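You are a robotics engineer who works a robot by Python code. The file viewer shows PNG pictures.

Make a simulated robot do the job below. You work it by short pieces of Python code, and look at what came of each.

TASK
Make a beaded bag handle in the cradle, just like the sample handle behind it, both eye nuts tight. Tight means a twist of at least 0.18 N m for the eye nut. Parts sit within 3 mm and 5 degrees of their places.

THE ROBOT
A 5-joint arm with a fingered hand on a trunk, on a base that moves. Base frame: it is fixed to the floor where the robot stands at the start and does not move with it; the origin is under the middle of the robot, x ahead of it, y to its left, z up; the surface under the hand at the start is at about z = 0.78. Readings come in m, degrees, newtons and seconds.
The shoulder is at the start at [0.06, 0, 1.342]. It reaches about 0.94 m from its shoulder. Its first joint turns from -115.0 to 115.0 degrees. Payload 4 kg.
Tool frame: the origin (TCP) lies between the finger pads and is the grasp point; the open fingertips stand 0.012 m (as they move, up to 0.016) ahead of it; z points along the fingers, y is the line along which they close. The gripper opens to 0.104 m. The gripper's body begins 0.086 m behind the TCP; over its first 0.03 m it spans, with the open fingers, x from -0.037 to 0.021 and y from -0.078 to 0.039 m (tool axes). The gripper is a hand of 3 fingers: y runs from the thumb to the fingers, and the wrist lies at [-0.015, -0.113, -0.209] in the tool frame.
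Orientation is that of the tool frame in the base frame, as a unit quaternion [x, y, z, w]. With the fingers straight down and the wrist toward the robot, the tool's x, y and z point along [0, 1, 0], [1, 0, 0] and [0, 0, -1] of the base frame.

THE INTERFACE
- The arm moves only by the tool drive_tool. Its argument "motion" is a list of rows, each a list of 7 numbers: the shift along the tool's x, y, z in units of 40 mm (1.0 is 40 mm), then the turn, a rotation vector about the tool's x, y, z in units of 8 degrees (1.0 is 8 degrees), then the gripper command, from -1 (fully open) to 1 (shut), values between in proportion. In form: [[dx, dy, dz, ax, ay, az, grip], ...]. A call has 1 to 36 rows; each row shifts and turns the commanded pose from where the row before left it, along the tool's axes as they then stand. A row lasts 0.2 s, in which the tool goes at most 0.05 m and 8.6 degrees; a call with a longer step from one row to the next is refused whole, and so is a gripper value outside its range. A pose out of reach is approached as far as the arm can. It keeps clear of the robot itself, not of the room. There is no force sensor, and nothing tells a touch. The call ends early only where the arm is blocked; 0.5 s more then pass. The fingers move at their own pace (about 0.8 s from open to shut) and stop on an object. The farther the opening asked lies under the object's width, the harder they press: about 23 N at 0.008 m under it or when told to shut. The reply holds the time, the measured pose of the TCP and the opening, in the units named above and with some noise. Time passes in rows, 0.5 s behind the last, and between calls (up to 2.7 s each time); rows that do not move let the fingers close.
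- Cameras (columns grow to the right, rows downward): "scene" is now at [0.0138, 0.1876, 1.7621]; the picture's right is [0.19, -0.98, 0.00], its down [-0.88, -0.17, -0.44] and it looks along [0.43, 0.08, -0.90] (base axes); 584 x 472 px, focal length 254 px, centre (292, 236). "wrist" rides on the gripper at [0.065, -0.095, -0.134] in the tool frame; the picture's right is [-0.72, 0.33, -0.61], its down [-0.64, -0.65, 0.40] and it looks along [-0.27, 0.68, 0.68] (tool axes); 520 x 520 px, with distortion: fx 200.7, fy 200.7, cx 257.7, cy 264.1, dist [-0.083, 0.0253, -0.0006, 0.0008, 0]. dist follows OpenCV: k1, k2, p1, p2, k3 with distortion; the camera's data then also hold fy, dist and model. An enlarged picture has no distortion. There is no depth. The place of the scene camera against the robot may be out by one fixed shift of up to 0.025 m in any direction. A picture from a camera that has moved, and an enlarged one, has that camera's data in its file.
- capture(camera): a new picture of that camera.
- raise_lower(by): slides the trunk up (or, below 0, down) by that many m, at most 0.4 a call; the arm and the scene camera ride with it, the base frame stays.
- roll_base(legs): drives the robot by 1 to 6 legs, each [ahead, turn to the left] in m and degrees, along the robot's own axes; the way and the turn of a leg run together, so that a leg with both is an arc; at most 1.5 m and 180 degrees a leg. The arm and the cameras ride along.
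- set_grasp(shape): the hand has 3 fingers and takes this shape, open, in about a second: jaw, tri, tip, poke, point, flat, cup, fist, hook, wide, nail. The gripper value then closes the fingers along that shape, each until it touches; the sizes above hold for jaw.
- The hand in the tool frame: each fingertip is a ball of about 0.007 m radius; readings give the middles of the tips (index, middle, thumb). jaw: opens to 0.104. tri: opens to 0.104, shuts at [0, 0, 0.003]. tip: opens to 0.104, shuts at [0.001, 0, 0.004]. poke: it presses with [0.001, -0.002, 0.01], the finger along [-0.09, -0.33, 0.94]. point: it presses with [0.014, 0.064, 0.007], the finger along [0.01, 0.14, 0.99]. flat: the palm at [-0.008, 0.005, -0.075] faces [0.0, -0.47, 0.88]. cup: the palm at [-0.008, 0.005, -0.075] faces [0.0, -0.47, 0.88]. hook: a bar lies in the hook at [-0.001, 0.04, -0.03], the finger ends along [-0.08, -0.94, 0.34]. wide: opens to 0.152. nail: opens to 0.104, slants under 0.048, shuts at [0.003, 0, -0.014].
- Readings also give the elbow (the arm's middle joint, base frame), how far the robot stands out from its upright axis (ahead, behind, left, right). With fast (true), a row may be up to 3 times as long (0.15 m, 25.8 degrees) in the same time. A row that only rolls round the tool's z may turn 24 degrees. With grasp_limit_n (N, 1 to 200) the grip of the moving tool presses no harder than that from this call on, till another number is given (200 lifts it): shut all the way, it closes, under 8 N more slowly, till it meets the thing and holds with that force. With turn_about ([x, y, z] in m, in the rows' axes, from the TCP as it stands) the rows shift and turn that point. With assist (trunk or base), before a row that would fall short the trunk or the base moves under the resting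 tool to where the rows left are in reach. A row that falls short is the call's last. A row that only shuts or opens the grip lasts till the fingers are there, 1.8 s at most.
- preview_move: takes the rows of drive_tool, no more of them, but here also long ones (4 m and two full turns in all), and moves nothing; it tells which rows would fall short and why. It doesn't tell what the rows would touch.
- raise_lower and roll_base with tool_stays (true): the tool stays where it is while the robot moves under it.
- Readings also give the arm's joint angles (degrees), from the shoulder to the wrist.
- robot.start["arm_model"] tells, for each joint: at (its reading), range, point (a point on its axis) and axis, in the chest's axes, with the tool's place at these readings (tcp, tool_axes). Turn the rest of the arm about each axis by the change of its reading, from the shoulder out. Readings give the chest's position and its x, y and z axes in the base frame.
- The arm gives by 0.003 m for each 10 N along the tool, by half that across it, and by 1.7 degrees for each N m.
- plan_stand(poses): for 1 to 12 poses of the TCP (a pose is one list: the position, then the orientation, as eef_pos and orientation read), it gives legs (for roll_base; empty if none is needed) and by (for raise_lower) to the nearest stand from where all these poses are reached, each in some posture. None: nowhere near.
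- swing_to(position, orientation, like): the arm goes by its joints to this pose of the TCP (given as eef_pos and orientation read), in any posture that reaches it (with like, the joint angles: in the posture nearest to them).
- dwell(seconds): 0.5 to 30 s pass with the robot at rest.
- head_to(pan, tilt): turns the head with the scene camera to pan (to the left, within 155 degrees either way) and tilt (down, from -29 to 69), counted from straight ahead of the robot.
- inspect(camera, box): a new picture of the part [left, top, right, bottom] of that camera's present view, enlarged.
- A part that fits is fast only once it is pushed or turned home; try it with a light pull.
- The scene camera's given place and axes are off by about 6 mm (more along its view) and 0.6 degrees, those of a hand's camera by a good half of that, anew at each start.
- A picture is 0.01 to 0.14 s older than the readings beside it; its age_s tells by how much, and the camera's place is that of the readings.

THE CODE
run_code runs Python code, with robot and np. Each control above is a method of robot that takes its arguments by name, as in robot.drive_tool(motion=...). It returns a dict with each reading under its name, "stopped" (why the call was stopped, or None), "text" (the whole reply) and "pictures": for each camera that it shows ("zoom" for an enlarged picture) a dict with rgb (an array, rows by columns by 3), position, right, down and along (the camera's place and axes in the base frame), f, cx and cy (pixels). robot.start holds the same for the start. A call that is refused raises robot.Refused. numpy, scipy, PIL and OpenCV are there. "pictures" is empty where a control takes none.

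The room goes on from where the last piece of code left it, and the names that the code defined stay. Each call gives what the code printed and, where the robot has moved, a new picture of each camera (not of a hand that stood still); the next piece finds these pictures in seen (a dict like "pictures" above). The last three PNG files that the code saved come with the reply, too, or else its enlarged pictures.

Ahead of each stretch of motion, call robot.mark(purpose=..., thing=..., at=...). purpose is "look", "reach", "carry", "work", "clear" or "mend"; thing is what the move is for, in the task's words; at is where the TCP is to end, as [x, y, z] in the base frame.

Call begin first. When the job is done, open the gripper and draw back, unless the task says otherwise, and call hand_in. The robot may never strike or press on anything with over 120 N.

Request:
begin()

```text
The code runs in /workdir/runs/start0.
t: 0.0
eef_pos: [0.3689, 0.2466, 1.0223]
orientation: [0.45, 0.858, 0.228, 0.096]
opening: 0.1037
shape: jaw
fingertips: [[0.006, 0.0581, 0.003], [-0.0115, 0.0587, 0.0043], [0.0002, -0.0587, 0.0024]]
joint angles: [-36.3, 58.3, 0.0, 146.5, 0.0, -90.4, 2.5]
elbow: [0.3114, 0.1812, 1.488]
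trunk travel left (down, up): [-0.855, 0.135]
robot x, y, heading: [0.0017, -0.0004, -0.1]
stands out: [0.431, 0.286, 0.326, 0.326]
chest position: [0.0008, -0.0009, 1.3418]
chest axes: [[1.0, 0.0, 0.0], [0.0, 1.0, -0.0002], [0.0, 0.0002, 1.0]]
head pan, tilt: [11.1, 64.2]
at 0 s; pictures: scene, wrist
```

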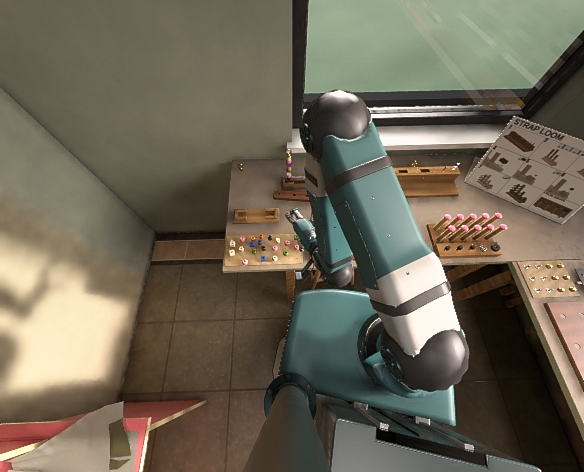

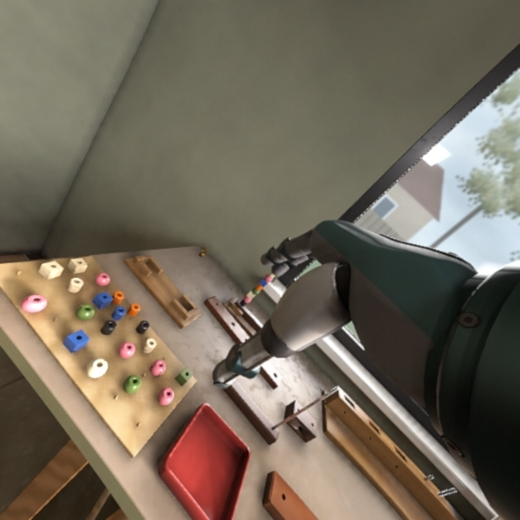

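```python
print(robot.start.keys())
print(robot.start['arm_model'])
print(robot.start['text'])
for c,p in robot.start['pictures'].items():
    print(c,{k:v for k,v in p.items() if k!='rgb'})
r1=robot.inspect(camera='scene',box=[215,135,335,285])
r2=robot.inspect(camera='wrist',box=[180,240,380,460])
r3=robot.inspect(camera='wrist',box=[0,230,220,450])
print(r1['text'])
import os;print(os.listdir('.'))
```

```text
dict_keys(['stopped', 'text', 't', 'eef_pos', 'orientation', 'opening', 'shape', 'fingertips', 'joint angles', 'elbow', 'trunk travel left (down, up)', 'robot x, y, heading', 'stands out', 'chest position', 'chest axes', 'head pan, tilt', 'pictures', 'arm_model'])
{'at': [-36.26, 58.3, 0.0, 146.46, 0.0, -90.35, 2.52], 'range': [[-112.0, 112.0], [-18.0, 155.0], [0.0, 0.0], [2.0, 147.0], [0.0, 0.0], [-115.0, 115.0], [-172.0, 172.0]], 'point': [[0.06, -0.0002, -0.0999], [0.06, -0.0002, 0.0001], [0.1298, 0.051, 0.0536], [0.3086, 0.1821, 0.1467], [0.2977, 0.1741, 0.028], [0.2162, 0.1144, -0.191], [0.2677, 0.1521, -0.22]], 'axis': [[0.0, 0.0002, -1.0], [-0.5914, 0.8063, 0.0001], [0.0, 0.0, 0.0], [-0.5914, 0.8063, 0.0001], [0.0, 0.0, 0.0], [-0.5914, 0.8063, 0.0001], [0.7343, 0.5387, -0.413]], 'slides': [False, False, False, False, False, False, False], 'tcp': [0.3677, 0.2462, -0.3198], 'tool_axes': [[-0.5762, 0.8163, 0.0401], [0.7285, 0.4907, 0.478], [0.3705, 0.3047, -0.8774]]}
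t: 0.0
eef_pos: [0.3689, 0.2466, 1.0223]
orientation: [0.45, 0.858, 0.228, 0.096]
opening: 0.1037
shape: jaw
fingertips: [[0.006, 0.0581, 0.003], [-0.0115, 0.0587, 0.0043], [0.0002, -0.0587, 0.0024]]
joint angles: [-36.3, 58.3, 0.0, 146.5, 0.0, -90.4, 2.5]
elbow: [0.3114, 0.1812, 1.488]
trunk travel left (down, up): [-0.855, 0.135]
robot x, y, heading: [0.0017, -0.0004, -0.1]
stands out: [0.431, 0.286, 0.326, 0.326]
chest position: [0.0008, -0.0009, 1.3418]
chest axes: [[1.0, 0.0, 0.0], [0.0, 1.0, -0.0002], [0.0, 0.0002, 1.0]]
head pan, tilt: [11.1, 64.2]
scene {'position': array([0.0138, 0.1876, 1.7621]), 'right': array([ 1.933e-01, -9.811e-01,  2.000e-04]), 'down': array([-0.883, -0.174, -0.436]), 'along': array([ 0.4278,  0.0841, -0.9   ]), 'f': 254.5, 'cx': 292.0, 'cy': 236.0, 'age_s': 0.04}
wrist {'position': array([0.2115, 0.212 , 1.0961]), 'right': array([ 0.4253, -0.6129,  0.6659]), 'down': array([ 0.0425, -0.7214, -0.6913]), 'along': array([ 0.904 ,  0.3224, -0.2807]), 'f': 200.7, 'cx': 257.7, 'cy': 264.1, 'fy': 200.7, 'dist': array([-0.083 ,  0.0253, -0.0006,  0.0008,  0.    ]), 'model': 'radial', 'age_s': 0.053}
3.15 times; it has an f, cx and cy of its own
['now.json', '.link', '.new', '.mark', '.shown', 'printed.txt', 'pics']
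at 0 s; pictures: 002_zoom.png, 003_zoom.png, 004_zoom.png
```

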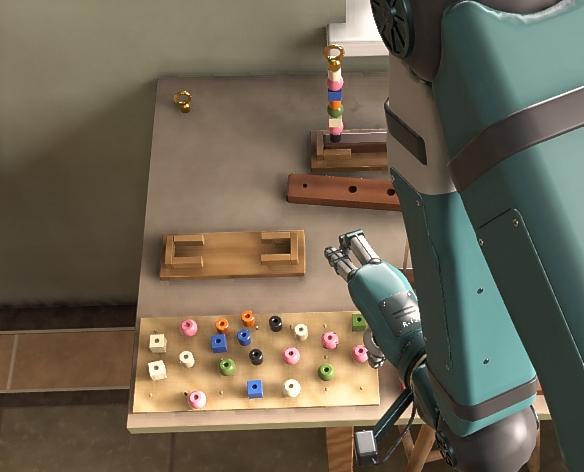

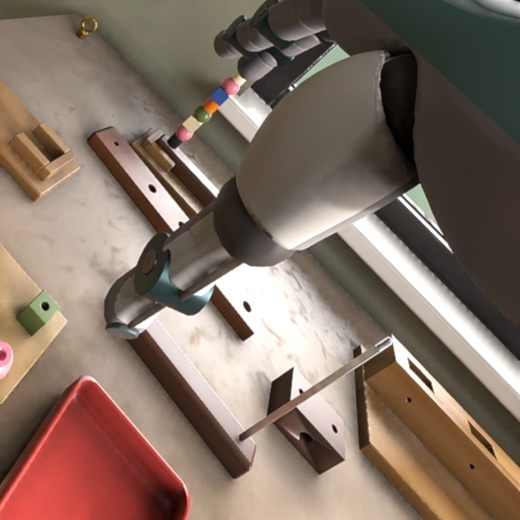

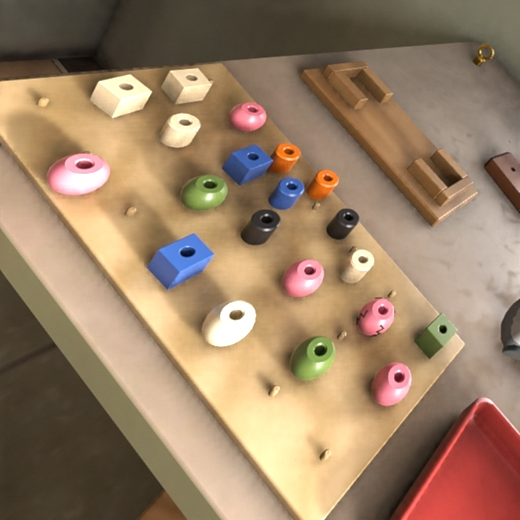

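```python
r1=robot.inspect(camera='scene',box=[265,135,320,200])
r2=robot.inspect(camera='scene',box=[380,100,584,320])
r3=robot.inspect(camera='wrist',box=[220,255,300,335])
```

```text
at 0 s; pictures: 005_zoom.png, 006_zoom.png, 007_zoom.png
```

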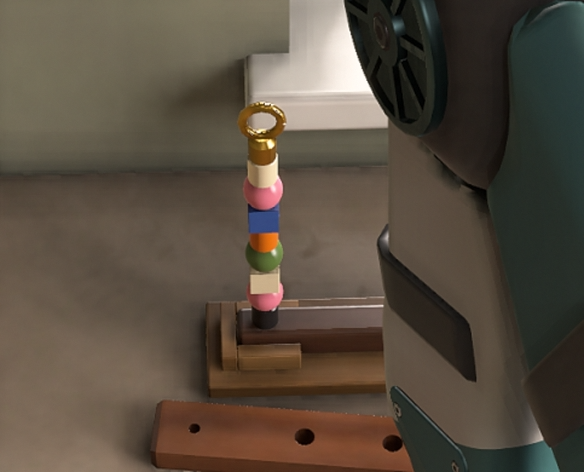

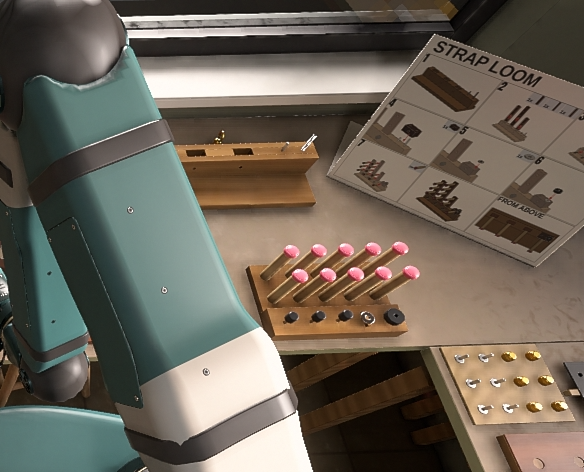

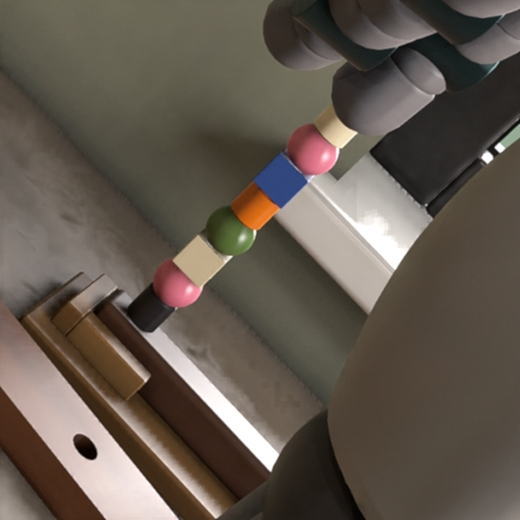

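```python
r1=robot.inspect(camera='wrist',box=[210,360,350,470])
r2=robot.inspect(camera='scene',box=[220,150,290,230])
r3=robot.inspect(camera='scene',box=[220,225,310,280])
```

```text
at 0 s; pictures: 008_zoom.png, 009_zoom.png, 010_zoom.png
```

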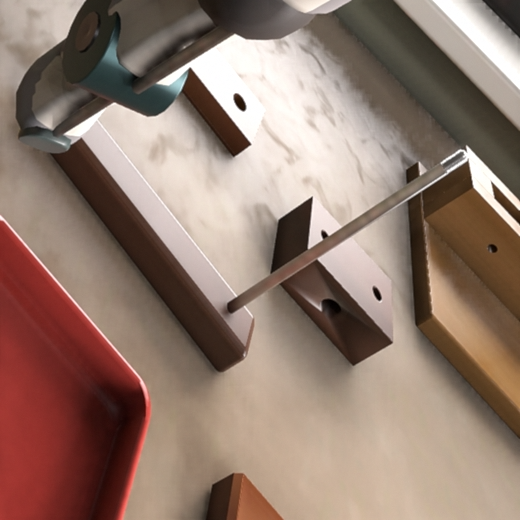

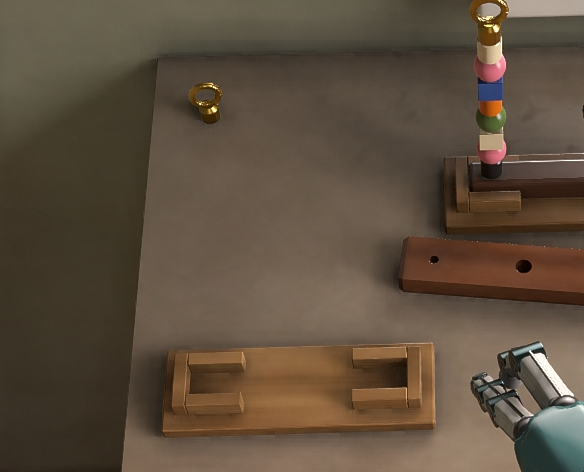

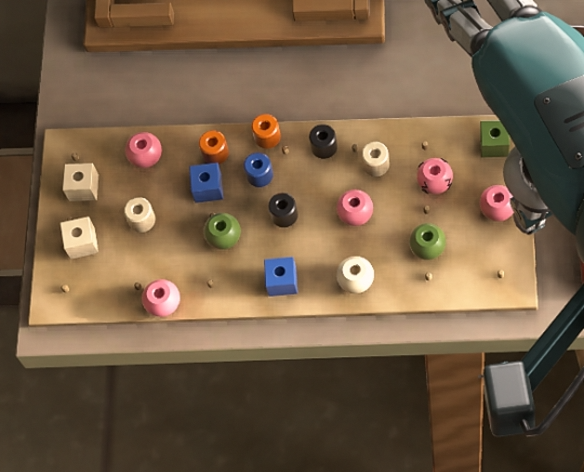

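```python
import time, cv2, pickle
from PIL import Image, ImageDraw
from scipy.spatial.transform import Rotation as Rot
from scipy.optimize import least_squares
np.set_printoptions(precision=4,suppress=True,linewidth=150)
def camR(p): return np.stack([p['right'],p['down'],p['along']],1).astype(float)
def ray(p,uv):
    uv=np.array(uv,float)
    if p.get('dist') is not None and np.any(p['dist']):
        K=np.array([[p['f'],0,p['cx']],[0,p.get('fy',p['f']),p['cy']],[0,0,1]])
        n=cv2.undistortPoints(uv.reshape(1,1,2),K,np.array(p['dist'])).ravel()
    else: n=(uv-[p['cx'],p['cy']])/p['f']
    d=camR(p)@np.r_[n,1]; return np.array(p['position'],float),d/np.linalg.norm(d)
def onz(p,uv,z):
    o,d=ray(p,uv); return o+d*(z-o[2])/d[2]
def proj(p,X):
    X=np.atleast_2d(X); c=(X-p['position'])@camR(p); n=c[:,:2]/c[:,2:]
    if p.get('dist') is not None and np.any(p['dist']):
        k1,k2,p1,p2,k3=p['dist']; x,y=n.T; r2=x*x+y*y; s=1+k1*r2+k2*r2**2+k3*r2**3
        n=np.stack([x*s+2*p1*x*y+p2*(r2+2*x*x), y*s+p1*(r2+2*y*y)+2*p2*x*y],1)
    return (n*p['f']+[p['cx'],p['cy']]).squeeze()
def tri(obs):
    A=np.zeros((3,3));b=np.zeros(3);rs=[]
    for p,uv in obs:
        o,d=ray(p,uv);M=np.eye(3)-np.outer(d,d);A+=M;b+=M@o;rs.append((o,d))
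    X=np.linalg.solve(A,b)
    return X,[np.linalg.norm(np.cross(X-o,d)) for o,d in rs]
S0=robot.start['pictures']['scene'];W0=robot.start['pictures']['wrist']
z=r1['pictures']['zoom'];print({k:v for k,v in z.items() if k!='rgb'}); print(r1.keys())
print(open('now.json').read()[:600]); print(os.listdir('pics'))
for n,uv in dict(cradleL=(238,215),cradleR=(275,215),nut=(241,169),boardNL=(224,265),boardNR=(302,263),boardFL=(227,236),tableFL=(232,160),sample=(290,187),nut2=(416,168)).items():
    print(n,onz(S0,uv,0.78))
for n,uv in dict(cradleL=(145,266),cradleR=(183,313),nut=(202,256),rodR=(273,428),barR=(271,443),barL=(228,392),boardNR=(134,456),boardFR=(196,383)).items():
    print(n,onz(W0,uv,0.78))
```

```text
{'position': array([0.2115, 0.212 , 1.0961]), 'right': array([ 0.4253, -0.6129,  0.6659]), 'down': array([ 0.0425, -0.7214, -0.6913]), 'along': array([ 0.904 ,  0.3224, -0.2807]), 'f': 695.2, 'cx': 177.7, 'cy': -292.4, 'age_s': 0.053}
dict_keys(['stopped', 'text', '3.46 times; it has an f, cx and cy of its own', 'pictures'])
{"scene": "pics/001_scene", "wrist": "pics/001_wrist"}
['001_scene.png', '007_zoom.json', '004_zoom.png', '008_zoom.png', '000_scene.png', '003_zoom.json', '005_zoom.png', '002_zoom.json', '000_wrist.json', '000_scene.json', '001_wrist.json', '007_zoom.png', '010_zoom.json', '001_wrist.png', '008_zoom.json', '009_zoom.png', '000_wrist.png', '006_zoom.json', '006_zoom.png', '004_zoom.json', '010_zoom.png', '003_zoom.png', '009_zoom.json', '002_zoom.png', '005_zoom.json', '001_scene.json']
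cradleL [0.5362 0.5361 0.78  ]
cradleR [0.5682 0.374  0.78  ]
nut [0.7911 0.596  0.78  ]
boardNL [0.2987 0.5251 0.78  ]
boardNR [0.3685 0.2157 0.78  ]
boardFL [0.4267 0.5528 0.78  ]
tableFL [0.8378 0.6562 0.78  ]
sample [0.7314 0.3384 0.78  ]
nut2 [ 0.9639 -0.2479  0.78  ]
cradleL [0.5218 0.5267 0.78  ]
cradleR [0.5497 0.3806 0.78  ]
nut [0.7759 0.5888 0.78  ]
rodR [0.5864 0.0789 0.78  ]
barR [0.5585 0.0691 0.78  ]
barL [0.538  0.1896 0.78  ]
boardNR [0.3582 0.2091 0.78  ]
boardFR [0.4851 0.2377 0.78  ]
at 0 s; pictures: none, as the robot has not moved
```

```python
def zoom(cam,box):
    return robot.inspect(camera=cam,box=[int(b) for b in box])['pictures']['zoom']
za=zoom('scene',[390,140,470,205])
zb=zoom('wrist',[300,380,440,520])
zc=zoom('wrist',[150,390,290,520])
```

```text
at 0 s; pictures: 011_zoom.png, 012_zoom.png, 013_zoom.png
```

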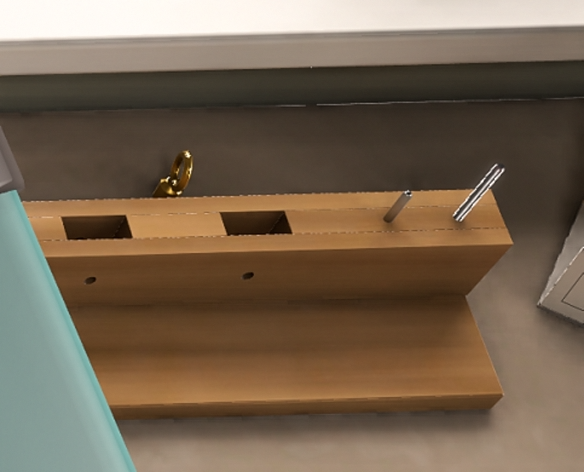

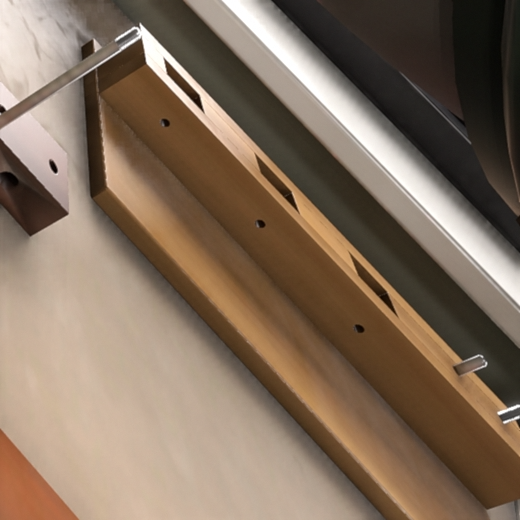

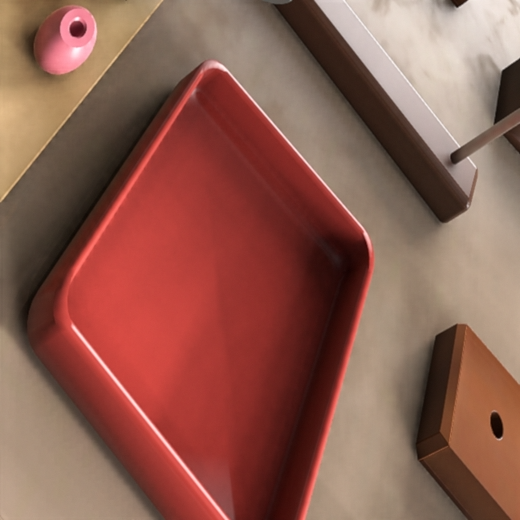

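```python
za=zoom('scene',[200,240,487,472])
zb=zoom('scene',[0,230,290,472])
zc=zoom('scene',[390,230,584,472])
for n,uv in dict(plateFL=(300,292),plateL=(281,380),plateR=(455,400),wheel=(275,365)).items():
    print(n,[onz(S0,uv,z).round(3) for z in (0.1,0.3,0.6,1.0,1.15)])
for n,uv in dict(wall1=(152,262),wall2=(122,398),chair1=(205,402),chair2=(150,425),chair3=(0,425),leg=(290,300),wallb=(222,262)).items():
    print(n,[onz(S0,uv,z).round(3) for z in (0.0,0.45)])
for n,uv in dict(e1=(222,271),e2=(303,269),e3=(452,263),e4=(510,262),e5=(584,410),e6=(584,260),back1=(232,160),back2=(460,155)).items():
    print(n,onz(S0,uv,0.78).round(3))
```

```text
plateFL [array([0.414, 0.213, 0.1  ]), array([0.366, 0.21 , 0.3  ]), array([0.293, 0.205, 0.6  ]), array([0.197, 0.199, 1.   ]), array([0.161, 0.197, 1.15 ])]
plateL [array([-0.102,  0.228,  0.1  ]), array([-0.088,  0.223,  0.3  ]), array([-0.067,  0.216,  0.6  ]), array([-0.039,  0.206,  1.   ]), array([-0.029,  0.203,  1.15 ])]
plateR [array([-0.011, -0.736,  0.1  ]), array([-0.008, -0.625,  0.3  ]), array([-0.003, -0.458,  0.6  ]), array([ 0.003, -0.236,  1.   ]), array([ 0.005, -0.153,  1.15 ])]
wheel [array([-0.035,  0.279,  0.1  ]), array([-0.029,  0.268,  0.3  ]), array([-0.02 ,  0.251,  0.6  ]), array([-0.008,  0.229,  1.   ]), array([-0.004,  0.221,  1.15 ])]
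wall1 [array([0.445, 1.318, 0.   ]), array([0.335, 1.029, 0.45 ])]
wall2 [array([-0.38 ,  1.128,  0.   ]), array([-0.28 ,  0.888,  0.45 ])]
chair1 [array([-0.305,  0.643,  0.   ]), array([-0.224,  0.527,  0.45 ])]
chair2 [array([-0.47 ,  0.911,  0.   ]), array([-0.346,  0.726,  0.45 ])]
chair3 [array([-0.634,  1.743,  0.   ]), array([-0.468,  1.346,  0.45 ])]
leg [array([0.37 , 0.271, 0.   ]), array([0.279, 0.25 , 0.45 ])]
wallb [array([0.544, 0.815, 0.   ]), array([0.409, 0.655, 0.45 ])]
e1 [0.273 0.525 0.78 ]
e2 [0.344 0.207 0.78 ]
e3 [ 0.487 -0.385  0.78 ]
e4 [ 0.537 -0.617  0.78 ]
e5 [ 0.051 -0.764  0.78 ]
e6 [ 0.605 -0.917  0.78 ]
back1 [0.838 0.656 0.78 ]
back2 [ 1.093 -0.468  0.78 ]
at 0 s; pictures: 014_zoom.png, 015_zoom.png, 016_zoom.png
```

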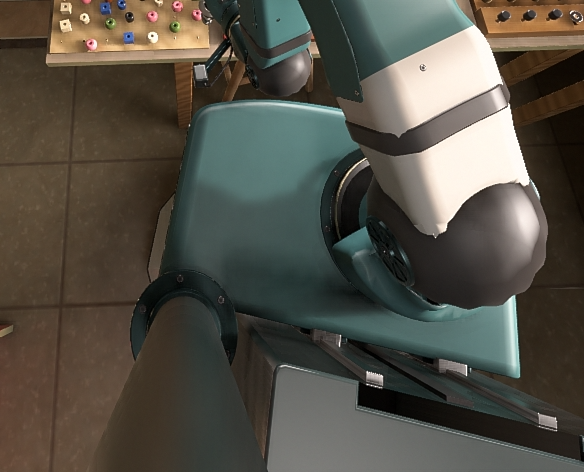

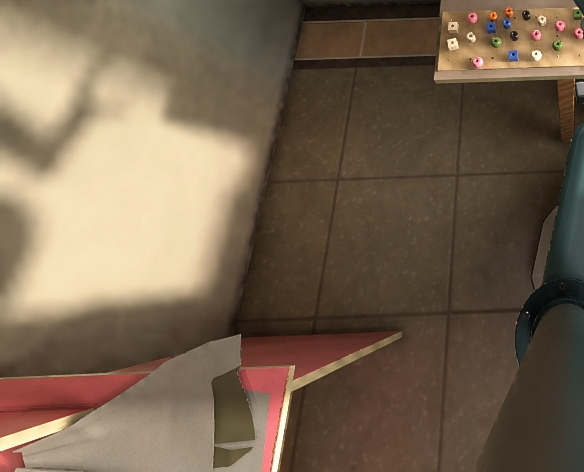

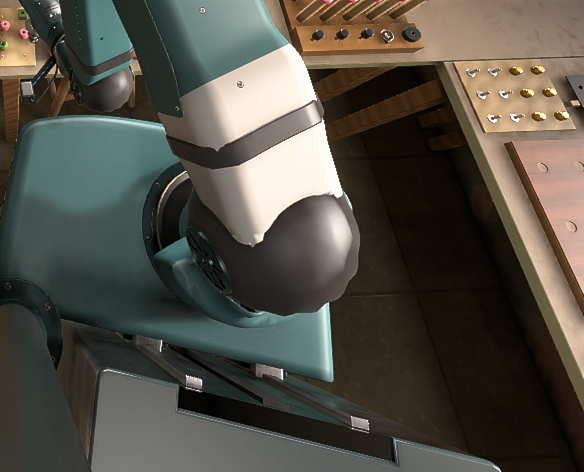

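```python
for i in range(4):
    r=robot.capture(camera='wrist'); p=r['pictures']['wrist']; print(r['text'][:200].replace('\n',' | '),p['position'],p['along'],p['right'])
AM=robot.start['arm_model']
J=[0,1,3,5,6]
q0=np.array(AM['at'])[J];PT=np.array(AM['point'])[J];AX=np.array(AM['axis'])[J];AX/=np.linalg.norm(AX,axis=1)[:,None]
QR=np.array(AM['range'])[J]
T0=np.eye(4);T0[:3,:3]=Rot.from_matrix(np.array(AM['tool_axes']).T).as_matrix();T0[:3,3]=AM['tcp']
def fk(q,pts=False):
    T=np.eye(4);P=[]
    for i in range(5):
        P.append(T[:3,:3]@PT[i]+T[:3,3])
        R=Rot.from_rotvec(AX[i]*np.radians(q[i]-q0[i])).as_matrix()
        M=np.eye(4);M[:3,:3]=R;M[:3,3]=PT[i]-R@PT[i];T=T@M
    return (T@T0,np.array(P)) if pts else T@T0
print(fk(q0),Rot.from_quat(robot.start['orientation']).as_matrix())
aT=T0[:3,:3].T@AX[4]; wT=T0[:3,:3].T@(PT[3]-T0[:3,3]); w2=T0[:3,:3].T@(PT[4]-T0[:3,3])
print(aT,wT,w2)
print(fk([0,0,0,0,0],True))
print(robot.preview_move(motion=[[0,0,0.5,0,0,0,-1]])['text'])
print(robot.preview_move(motion=[[0,0,0.5,0,0,0.5,-1]])['text'])
print(robot.preview_move(motion=[[0,0,0.5,0,0,0.1,-1]])['text'])
```

```text
taken [0.2115 0.212  1.0961] [ 0.904   0.3224 -0.2807] [ 0.4253 -0.6129  0.6659]
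taken [0.2115 0.212  1.0961] [ 0.904   0.3224 -0.2807] [ 0.4253 -0.6129  0.6659]
taken [0.2115 0.212  1.0961] [ 0.904   0.3224 -0.2807] [ 0.4253 -0.6129  0.6659]
taken [0.2115 0.212  1.0961] [ 0.904   0.3224 -0.2807] [ 0.4253 -0.6129  0.6659]
[[-0.5762  0.7285  0.3705  0.3677]
 [ 0.8163  0.4907  0.3047  0.2462]
 [ 0.0401  0.478  -0.8774 -0.3198]
 [ 0.      0.      0.      1.    ]] [[-0.5765  0.7285  0.37  ]
 [ 0.8161  0.491   0.3049]
 [ 0.0405  0.4777 -0.8776]]
[0.0001 0.6019 0.7986] [-0.0151 -0.1135 -0.2093] [-0.0152 -0.0713 -0.1533]
(array([[ 0.    , -0.7987,  0.6017,  0.0953],
       [ 1.    , -0.0001, -0.0001,  0.0148],
       [ 0.0002,  0.6017,  0.7987,  0.9295],
       [ 0.    ,  0.    ,  0.    ,  1.    ]]), array([[ 0.06  , -0.0002, -0.0999],
       [ 0.06  , -0.0002,  0.0001],
       [ 0.0973, -0.0003,  0.3394],
       [ 0.0599, -0.0003,  0.6941],
       [ 0.06  , -0.0004,  0.7642]]))
every row is in reach
fingertips at the last pose, as now bent (base frame): [[0.415, 0.287, 1.03], [0.426, 0.274, 1.028], [0.333, 0.224, 0.974]]
would fall short: row 1 (row 1: joint 3 at its end (1 is at the shoulder); short by 0.015 m and 3.0 degrees; no clear posture reaches the last pose from here; with assist the robot looks for a place from which the rows are in reach)
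fingertips at the last pose, as now bent (base frame): [[0.418, 0.284, 1.03], [0.428, 0.27, 1.028], [0.331, 0.228, 0.975]]
every row is in reach
fingertips at the last pose, as now bent (base frame): [[0.416, 0.286, 1.03], [0.426, 0.273, 1.028], [0.332, 0.225, 0.974]]
at 0 s; pictures: scene, wrist
```

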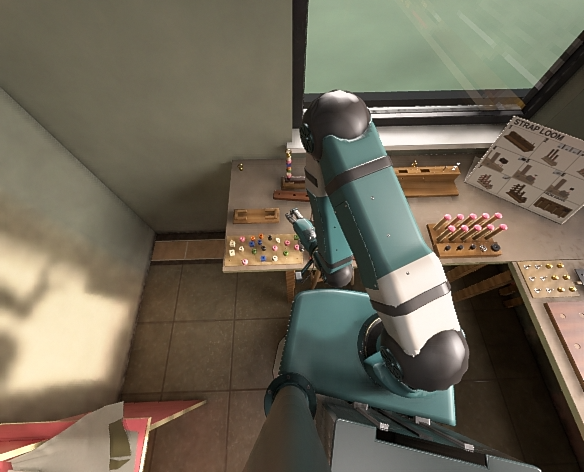

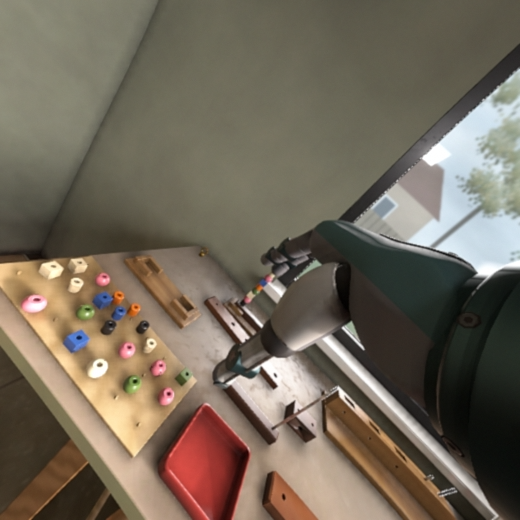

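```python
def mosaic(cam,box,mag=6):
    """stitch sharp enlargements into one pinhole picture"""
    W,H=(584,472) if cam=='scene' else (520,520)
    bw,bh=W/mag,H/mag
    l,t,r_,b=box
    xs=np.linspace(l,max(l,r_-bw),max(1,int(np.ceil((r_-l-bw)/(bw*0.8)))+1)); ys=np.linspace(t,max(t,b-bh),max(1,int(np.ceil((b-t-bh)/(bh*0.8)))+1))
    zs=[]
    for y in ys:
        for x in xs:
            x0=int(np.clip(x,0,W-bw-1));y0=int(np.clip(y,0,H-bh-1))
            zs.append(zoom(cam,[x0,y0,x0+int(np.ceil(bw)),y0+int(np.ceil(bh))]))
    f=(254.5 if cam=='scene' else 200.7)*mag
    ext=np.array([[(-z['cx'])/z['f'],(-z['cy'])/z['f'],(z['rgb'].shape[1]-z['cx'])/z['f'],(z['rgb'].shape[0]-z['cy'])/z['f']] for z in zs])
    x0,y0=ext[:,0].min(),ext[:,1].min();x1,y1=ext[:,2].max(),ext[:,3].max()
    w,h=int((x1-x0)*f),int((y1-y0)*f);cx,cy=-x0*f,-y0*f
    acc=np.zeros((h,w,3),np.float32);ws=np.zeros((h,w),np.float32)
    for z in zs:
        s=f/z['f'];M=np.array([[s,0,cx-s*z['cx']],[0,s,cy-s*z['cy']]])
        hh,ww=z['rgb'].shape[:2]
        wt=np.outer(np.minimum(np.arange(hh)+1,np.arange(hh)[::-1]+1),np.minimum(np.arange(ww)+1,np.arange(ww)[::-1]+1)).astype(np.float32)
        wt=cv2.warpAffine(wt,M,(w,h)); acc+=cv2.warpAffine(z['rgb'].astype(np.float32),M,(w,h),flags=cv2.INTER_CUBIC,borderMode=cv2.BORDER_REPLICATE)*wt[...,None];ws+=wt
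    p={k:zs[0][k] for k in ('position','right','down','along')};p.update(f=f,cx=cx,cy=cy,rgb=np.clip(acc/np.maximum(ws,1e-6)[...,None],0,255).astype(np.uint8))
    return p
def crop(p,c,half,scale=1.0):
    """sub-picture round pixel c, as a picture of its own"""
    hx,hy=(half,half) if np.isscalar(half) else half
    x0,y0=c[0]-hx,c[1]-hy
    M=np.array([[scale,0,-x0*scale],[0,scale,-y0*scale]],float)
    q=dict(p);q['rgb']=cv2.warpAffine(p['rgb'],M,(int(2*hx*scale),int(2*hy*scale)),flags=cv2.INTER_CUBIC);q['f']=p['f']*scale;q['cx']=(p['cx']-x0)*scale;q['cy']=(p['cy']-y0)*scale
    return q
_n=[0]
def show(p,name=None,grid=0,pts=None,lines=None,gain=1.0):
    a=p['rgb'] if isinstance(p,dict) else p
    if gain!=1.0: a=np.clip(255*(a/255.)**(1/gain),0,255).astype(np.uint8)
    im=Image.fromarray(np.ascontiguousarray(a));d=ImageDraw.Draw(im)
    if grid:
        for x in range(0,im.size[0],grid): d.line([x,0,x,8],fill=(255,255,0));d.text((x+2,8),str(x),fill=(255,255,0))
        for y in range(0,im.size[1],grid): d.line([0,y,8,y],fill=(255,255,0));d.text((10,y),str(y),fill=(255,255,0))
    if pts is not None:
        for i,(x,y) in enumerate(np.atleast_2d(pts)): d.line([x-4,y,x+4,y],fill=(0,255,255));d.line([x,y-4,x,y+4],fill=(0,255,255))
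    if lines is not None:
        for L in lines: d.line([tuple(v) for v in L],fill=(0,255,255))
    _n[0]+=1;name=name or f'v{_n[0]}';im.save(name+'.png')
MS0=mosaic('scene',[215,140,335,280]);MW0=mosaic('wrist',[0,235,345,465])
print(MS0['rgb'].shape,MW0['rgb'].shape)
show(MS0,grid=50,gain=1.2)
cw1=crop(MW0,proj(MW0,[0.56,0.13,0.85]),(450,400));show(cw1,grid=50,gain=1.2)
cw2=crop(MW0,proj(MW0,[0.62,0.45,0.82]),(500,350));show(cw2,grid=50,gain=1.2)
```

```text
(841, 720, 3) (1498, 2237, 3)
at 0 s; pictures: v1.png, v2.png, v3.png
```

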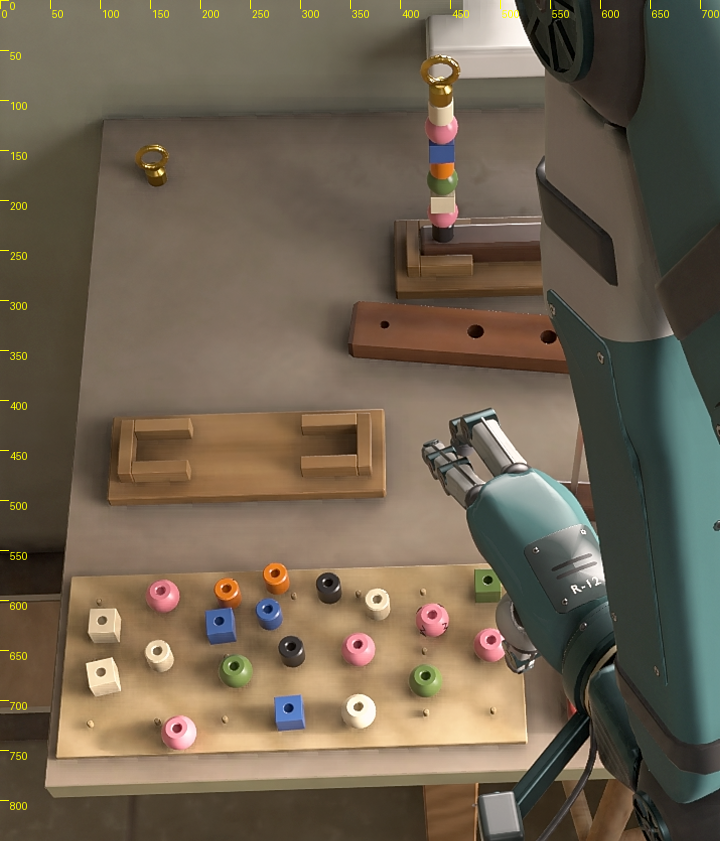

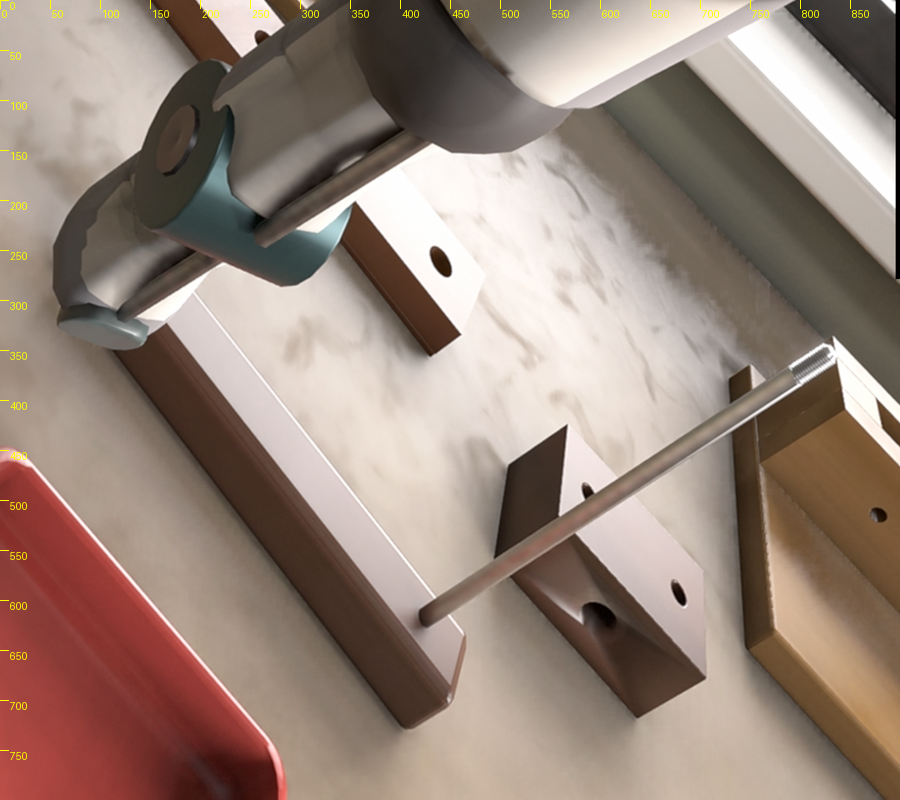

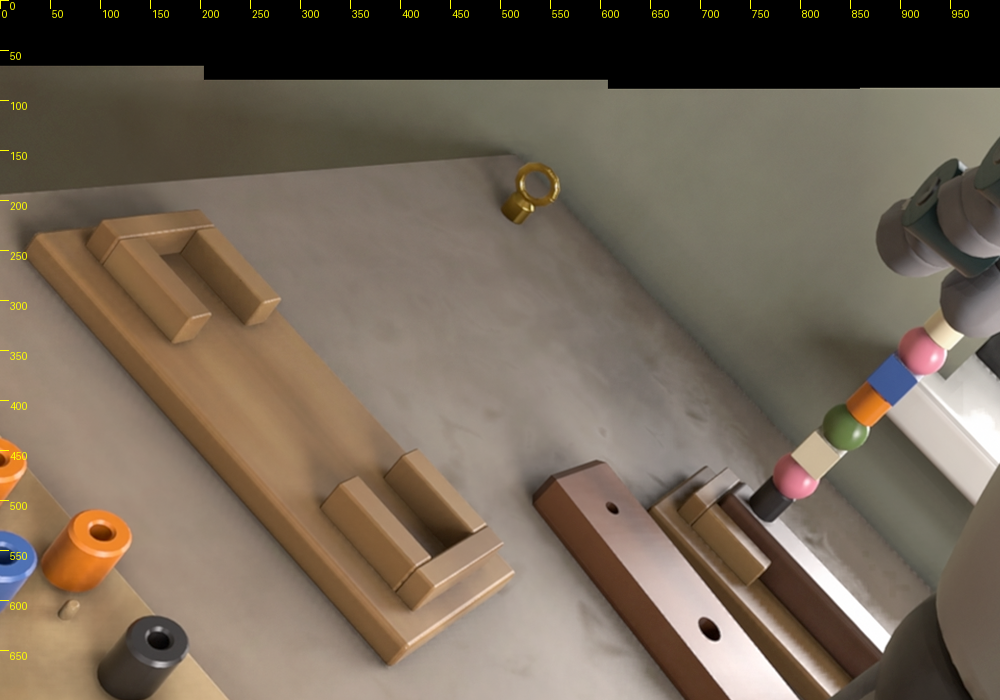

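```python
a=onz(cw1,(118,356),0.78);b=onz(cw1,(403,724),0.78);print(a,b,np.degrees(np.arctan2(*(b-a)[1::-1])))
for h in (0.794,0.796,0.798,0.80):
    print(h,'near top',onz(cw1,(168,322),h),onz(cw1,(447,700),h),'far top',onz(cw1,(197,292),h),onz(cw1,(465,637),h),'rod',onz(cw1,(427,618),h))
rb=onz(cw1,(427,618),0.798)
for zt in (0.93,0.95,0.96,0.97,0.98): print(zt,onz(cw1,(830,350),zt))
# cradle
for n,uv in dict(NLb=(27,252),NRb=(392,665)).items(): print(n,onz(cw2,uv,0.78))
for h in (0.786,0.788,0.79):
    print(h,[onz(cw2,uv,h) for uv in [(36,235),(406,645),(513,571)]])
print('scene cradle',[onz(MS0,uv,0.788) for uv in [(108,498),(385,490),(383,409),(113,418)]])
print('scene left rod',[onz(MS0,(574,490),0.798)])
print('nut1',onz(cw2,(514,215),0.78),onz(MS0,(157,179),0.78),tri([(cw2,(538,185)),(MS0,(152,157))]))
print(tri([(cw2,(406,645)),(MS0,(385,490))]),tri([(cw2,(36,235)),(MS0,(108,498))]),tri([(cw2,(101,531)),(MS0,(275,574))]),tri([(cw2,(612,508)),(MS0,(384,324))]))
```

```text
[0.5309 0.1994 0.78  ] [0.5518 0.0717 0.78  ] -80.7132613190245
0.794 near top [0.541  0.1973 0.794 ] [0.5563 0.0692 0.794 ] far top [0.559  0.1979 0.794 ] [0.5773 0.0717 0.794 ] rod [0.5677 0.0847 0.794 ]
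0.796 near top [0.5389 0.1974 0.796 ] [0.554  0.0702 0.796 ] far top [0.5567 0.198  0.796 ] [0.5749 0.0727 0.796 ] rod [0.5653 0.0855 0.796 ]
0.798 near top [0.5367 0.1975 0.798 ] [0.5517 0.0711 0.798 ] far top [0.5544 0.1981 0.798 ] [0.5724 0.0736 0.798 ] rod [0.5629 0.0864 0.798 ]
0.8 near top [0.5345 0.1976 0.8   ] [0.5494 0.0721 0.8   ] far top [0.5521 0.1982 0.8   ] [0.57   0.0745 0.8   ] rod [0.5606 0.0872 0.8   ]
0.93 [0.6207 0.0668 0.93  ]
0.95 [0.5714 0.0843 0.95  ]
0.96 [0.5468 0.093  0.96  ]
0.97 [0.5221 0.1018 0.97  ]
0.98 [0.4975 0.1105 0.98  ]
NLb [0.4746 0.5374 0.78  ]
NRb [0.5215 0.3441 0.78  ]
0.786 [array([0.476 , 0.5402, 0.786 ]), array([0.5252, 0.3469, 0.786 ]), array([0.5914, 0.3633, 0.786 ])]
0.788 [array([0.4743, 0.538 , 0.788 ]), array([0.5232, 0.3461, 0.788 ]), array([0.5889, 0.3623, 0.788 ])]
0.79 [array([0.4726, 0.5359, 0.79  ]), array([0.5212, 0.3452, 0.79  ]), array([0.5865, 0.3613, 0.79  ])]
scene cradle [array([0.4894, 0.5434, 0.788 ]), array([0.5348, 0.3473, 0.788 ]), array([0.6022, 0.3637, 0.788 ]), array([0.5556, 0.5597, 0.788 ])]
scene left rod [array([0.5559, 0.2119, 0.798 ])]
nut1 [0.7695 0.5898 0.78  ] [0.7869 0.594  0.78  ] (array([0.7938, 0.6016, 0.794 ]), [np.float64(0.004383794366033624), np.float64(0.004383794366033898)])
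(array([0.5436, 0.3524, 0.7692]), [np.float64(0.0023134465005629538), np.float64(0.0023134465005628766)]) (array([0.4901, 0.5497, 0.7761]), [np.float64(0.005264048862311825), np.float64(0.0052640488623119305)]) (array([0.4523, 0.4123, 0.783 ]), [np.float64(0.0036340097064298214), np.float64(0.0036340097064294138)]) (array([0.6824, 0.3829, 0.7795]), [np.float64(0.0019027046540480072), np.float64(0.001902704654048363)])
at 0 s; pictures: none, as the robot has not moved
```

```python
ST=dict(robot.start);LOG=[]
def upd(r):
    for k,v in r.items():
        if k not in('pictures',): ST[k]=v
    LOG.append({k:v for k,v in r.items() if k!='pictures'})
    if r.get('stopped'): print('STOPPED',r['stopped'])
    return r
def chest():
    T=np.eye(4);T[:3,:3]=Rot.from_matrix(np.array(ST['chest axes']).T).as_matrix();T[:3,3]=ST['chest position'];return T
def cur():
    T=np.eye(4);T[:3,:3]=Rot.from_quat(ST['orientation']).as_matrix();T[:3,3]=ST['eef_pos'];return T
def qnow(): return np.array(ST['joint angles'])[J]
Rz=lambda d:Rot.from_euler('z',d,degrees=True).as_matrix()
def R0(pit,roll): return fk([0,0,0,pit,roll])[:3,:3]
_,P0=fk([0,0,0,0,0],True);U1=P0[2]-P0[1];U2=P0[3]-P0[2]
L1=np.hypot(U1[0],U1[2]);L2=np.hypot(U2[0],U2[2]);A1=np.degrees(np.arctan2(U1[0],U1[2]));A2=np.degrees(np.arctan2(U2[0],U2[2]))
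def pose(p,pit,roll,C=None,off=None):
    """feasible tool pose with the tool point `off` at p; pit 143 = fingers down, 180 = roll axis upright"""
    C=chest() if C is None else C; off=np.zeros(3) if off is None else np.array(off,float)
    pc=C[:3,:3].T@(np.array(p,float)-C[:3,3])-P0[1];R=R0(pit,roll);w=R@(wT-off)
    r=np.hypot(*pc[:2]);az=np.degrees(np.arctan2(pc[1],pc[0])-np.arcsin(np.clip(-w[1]/r,-1,1)))
    Rc=Rz(az)@R;W=Rz(-az)@pc+w;D=np.hypot(W[0],W[2])
    c=(D*D-L1*L1-L2*L2)/(2*L1*L2);e=np.degrees(np.arccos(np.clip(c,-1,1)))
    u=np.degrees(np.arctan2(W[0],W[2])-np.arctan2(L2*np.sin(np.radians(e)),L1+L2*np.cos(np.radians(e))))
    q2=u-A1;q4=e+A1-A2;q=np.array([-az,q2,q4,pit-q2-q4,roll])
    T=np.eye(4);T[:3,:3]=C[:3,:3]@Rc;T[:3,3]=np.array(p)-T[:3,:3]@off
    ok=abs(c)<=1 and np.all(q>=QR[:,0]) and np.all(q<=QR[:,1])
    return T,q,ok
def pitroll(T=None,C=None):
    T=cur() if T is None else T;C=chest() if C is None else C
    q=qnow()
    s=least_squares(lambda v:Rot.from_matrix(pose(T[:3,3],v[0],v[1],C)[0][:3,:3].T@T[:3,:3]).as_rotvec(),[q[1:4].sum(),q[4]])
    return s.x
def gval(w): return float(np.clip(1-2*w/0.104,-1,1))
def rows_from(Ts,gs,Tstart=None):
    Tp=cur() if Tstart is None else Tstart;rows=[]
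    for T,g in zip(Ts,gs):
        d=Tp[:3,:3].T@(T[:3,3]-Tp[:3,3])/0.04;a=np.degrees(Rot.from_matrix(Tp[:3,:3].T@T[:3,:3]).as_rotvec())/8
        rows.append([float(v) for v in (*d,*a,g)]);Tp=T
    return rows
from scipy.ndimage import gaussian_filter1d
def path(way,v=0.035,w=6.5,blend=0.03,off=None,acc=0.012,C=None,start=None,vend=None):
    """way: list of (x,y,z,pit,roll,opening). Corners are rounded, speed eases in and out."""
    if start is None:
        T=cur();o=np.zeros(3) if off is None else np.array(off)
        start=np.r_[T[:3,3]+T[:3,:3]@o,pitroll(),OPEN[0]]
    W=np.array([start]+[np.array(k,float) for k in way])
    seg=np.diff(W,axis=0);L=np.maximum(np.linalg.norm(seg[:,:3],axis=1),np.hypot(seg[:,3],seg[:,4])*v/w);L=np.maximum(L,1e-5)
    s=np.r_[0,np.cumsum(L)];N=600;ss=np.linspace(0,s[-1],N)
    X=np.stack([np.interp(ss,s,W[:,k]) for k in range(6)],1)
    if blend>0 and len(W)>2:
        sg=min(blend/2/(s[-1]/N),N/8);m=N-1
        E=np.vstack([2*X[0]-X[m:0:-1],X,2*X[-1]-X[-2::-1]]);X=gaussian_filter1d(E,sg,axis=0)[m:m+N]
    ds=ss[1]-ss[0];sm=(ss[1:]+ss[:-1])/2
    vel=np.minimum(v,np.minimum(np.sqrt(2*acc*sm),np.sqrt(2*(vend or acc)*(s[-1]-sm))));t=np.r_[0,np.cumsum(ds/vel)]
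    n=max(1,int(np.ceil(t[-1])));tt=np.linspace(0,t[-1],n+1)[1:]
    Y=np.stack([np.interp(tt,t,X[:,k]) for k in range(6)],1)
    out=[pose(y[:3],y[3],y[4],C,off) for y in Y]
    if not all(o[2] for o in out): print('not ok rows',[(i,o[1].round(0)) for i,o in enumerate(out) if not o[2]][:3])
    return [o[0] for o in out],[gval(y[5]) for y in Y],Y
OPEN=[0.104]
def run(Ts,gs,prev=False,Tstart=None,**kw):
    rows=rows_from(Ts,gs,Tstart)
    if prev: print(len(rows),'rows;',robot.preview_move(motion=rows[:36])['text']);return
    for i in range(0,len(rows),36):
        r=upd(robot.drive_tool(motion=rows[i:i+36],**kw))
        if r['stopped']: break
    OPEN[0]=(1-gs[-1])*0.052;CMD[0]=Ts[-1]
    T=cur();print('t',r['t'],'pos',T[:3,3],'err mm',((T[:3,3]-Ts[-1][:3,3])*1000).round(1),'deg',np.degrees(Rot.from_matrix(T[:3,:3]@Ts[-1][:3,:3].T).as_rotvec()).round(2),'open',r['opening'])
    return r
CMD=[cur()]
def yaw_grip(p,yaw,C=None):
    """pitch and roll that keep the closing line level and at this heading"""
    def f(v):
        y=pose(p,v[0],v[1],C)[0][:3,1];return [y[2],np.sin(np.arctan2(y[1],y[0])-np.radians(yaw))]
    return least_squares(f,[143,0]).x
print(pitroll(),pose(ST['eef_pos'],*pitroll())[1],qnow())
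G=np.array([0.553,0.147,0.792]);pr=yaw_grip(G,9.3);print(pr,pose(G,*pr))
Ts,gs,Y=path([(0.52,0.142,1.0,*pr,0.06)]);run(Ts,gs,prev=True)
print([(Ts[-1]@np.r_[f,1])[:3] for f in ST['fingertips']])
```

```text
[114.4155   2.5918] [-36.3829  58.1228 146.3566 -90.0639   2.5918] [-36.3  58.3 146.5 -90.4   2.5]
[142.8153   6.6697] (array([[-0.1612,  0.9869, -0.0113,  0.553 ],
       [ 0.9844,  0.1616,  0.0692,  0.147 ],
       [ 0.0701,  0.    , -0.9975,  0.792 ],
       [ 0.    ,  0.    ,  0.    ,  1.    ]]), array([-14.6234,  82.0628,  94.8062, -34.0537,   6.6697]), np.True_)
9 rows; every row is in reach
fingertips at the last pose, as now bent (base frame): [[0.575, 0.158, 0.997], [0.579, 0.141, 0.995], [0.461, 0.132, 0.998]]
[array([0.5762, 0.1579, 0.9974]), array([0.5797, 0.1409, 0.9949]), array([0.4621, 0.1325, 0.9976])]
at 0 s; pictures: scene, wrist
```

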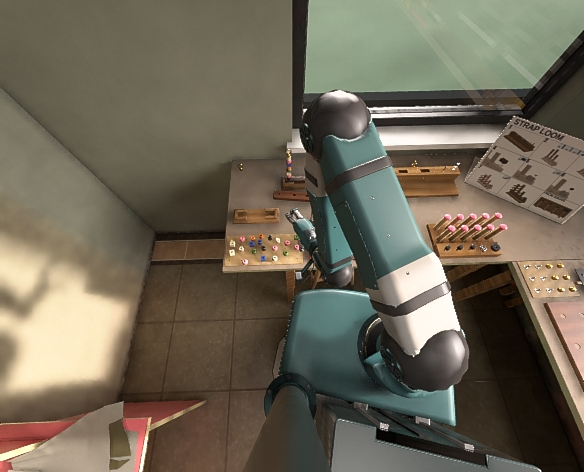

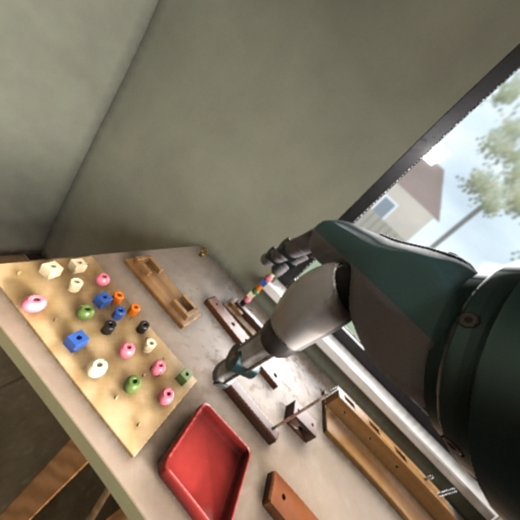

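```python
robot.mark(purpose='reach',thing='handle frame (bar with two rods)',at=[0.553,0.15,0.792])
Ts,gs,Y=path([(0.535,0.145,0.99,*pr,0.06)])
r=run(Ts,gs);print(r['text'])
p=r['pictures']['wrist'];print(p['position'],camR(p))
```

```text
t 2.3 pos [0.5326 0.1451 0.9885] err mm [-2.4  0.1 -1.5] deg [-0.06  0.23 -0.17] open 0.059
t: 2.3
eef_pos: [0.5326, 0.1451, 0.9885]
orientation: [0.646, 0.762, 0.021, -0.028]
opening: 0.059
shape: jaw
fingertips: [[0.0058, 0.0356, 0.0043], [-0.0105, 0.0384, 0.0041], [0.0, -0.0366, 0.0024]]
joint angles: [-14.8, 48.3, 0.0, 121.3, 0.0, -26.5, 6.8]
elbow: [0.3267, 0.0668, 1.541]
joints allow a turn about the tool's z of: [0.0, 0.0]
trunk travel left (down, up): [-0.855, 0.135]
robot x, y, heading: [0.0017, -0.0004, -0.1]
stands out: [0.605, 0.286, 0.326, 0.326]
chest position: [0.0009, -0.0009, 1.3418]
chest axes: [[1.0, 0.0, -0.0001], [0.0, 1.0, -0.0002], [0.0001, 0.0002, 1.0]]
head pan, tilt: [11.1, 64.2]
Traceback (most recent call last):
  File "code11", line 5, in <module>
    p=r['pictures']['wrist'];print(p['position'],camR(p))
      ~~~~~~~~~~~~~^^^^^^^^^
KeyError: 'wrist'
at 2 s; pictures: scene, wrist
```

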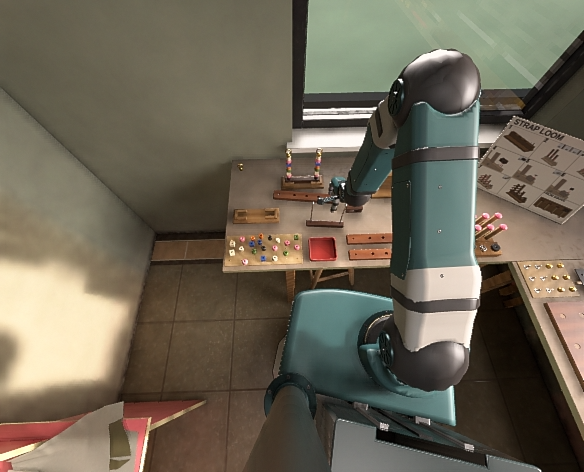

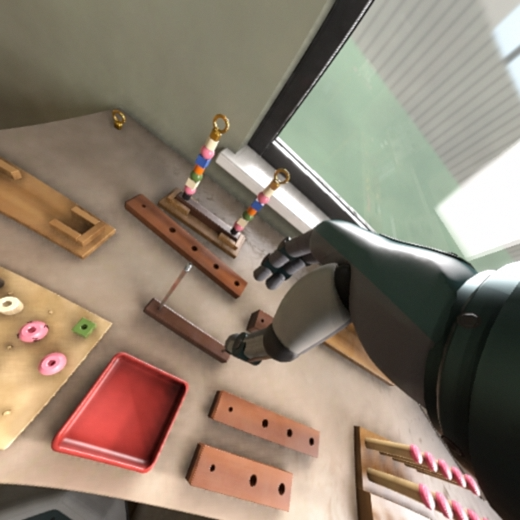

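```python
W1=seen['wrist'];print(W1['position'],camR(W1)); print(seen['scene']['position'],camR(seen['scene']))
Tc0=np.eye(4);Tc0[:3,:3]=camR(W0);Tc0[:3,3]=W0['position']
Tt0=T0.copy();Tt0[2,3]+=1.3418
HE=np.linalg.inv(Tt0)@Tc0;print(HE)
def camT(p):
    T=np.eye(4);T[:3,:3]=Rot.from_matrix(camR(p)).as_matrix();T[:3,3]=p['position'];return T
print(camT(W1)@np.linalg.inv(HE), CMD[0], chest()@fk(qnow()))
MS1=mosaic('scene',[215,140,375,280]);MW1=mosaic('wrist',[0,90,320,440])
show(MS1,grid=50,gain=1.2)
cs=crop(MW1,proj(MW1,[0.74,0.28,0.88]),(480,480));show(cs,grid=50,gain=1.1)
cf=crop(MW1,proj(MW1,[0.553,0.147,0.86]),(450,450));show(cf,grid=50,gain=1.2)
```

```text
[0.4317 0.183  1.1276] [[ 0.4471 -0.5442  0.71  ]
 [-0.6962 -0.7101 -0.1059]
 [ 0.5617 -0.4469 -0.6963]]
[0.0139 0.1876 1.7621] [[ 0.1933 -0.883   0.4277]
 [-0.9811 -0.174   0.0841]
 [ 0.0001 -0.4359 -0.9   ]]
[[-0.7187 -0.6411 -0.269   0.0651]
 [ 0.3274 -0.6535  0.6826 -0.0952]
 [-0.6134  0.4025  0.6795 -0.1333]
 [ 0.      0.      0.      1.    ]]
[[-0.1635  0.9864 -0.0108  0.5348]
 [ 0.9841  0.1637  0.0693  0.1438]
 [ 0.0702  0.0006 -0.9975  0.9901]
 [ 0.      0.      0.      1.    ]] [[-0.1663  0.986  -0.0117  0.535 ]
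 [ 0.9836  0.1667  0.0692  0.145 ]
 [ 0.0701 -0.     -0.9975  0.99  ]
 [ 0.      0.      0.      1.    ]] [[-0.1621  0.9866 -0.0166  0.5333]
 [ 0.9842  0.1629  0.0693  0.1436]
 [ 0.0711 -0.0051 -0.9975  0.9894]
 [ 0.      0.      0.      1.    ]]
at 2 s; pictures: v4.png, v5.png, v6.png
```

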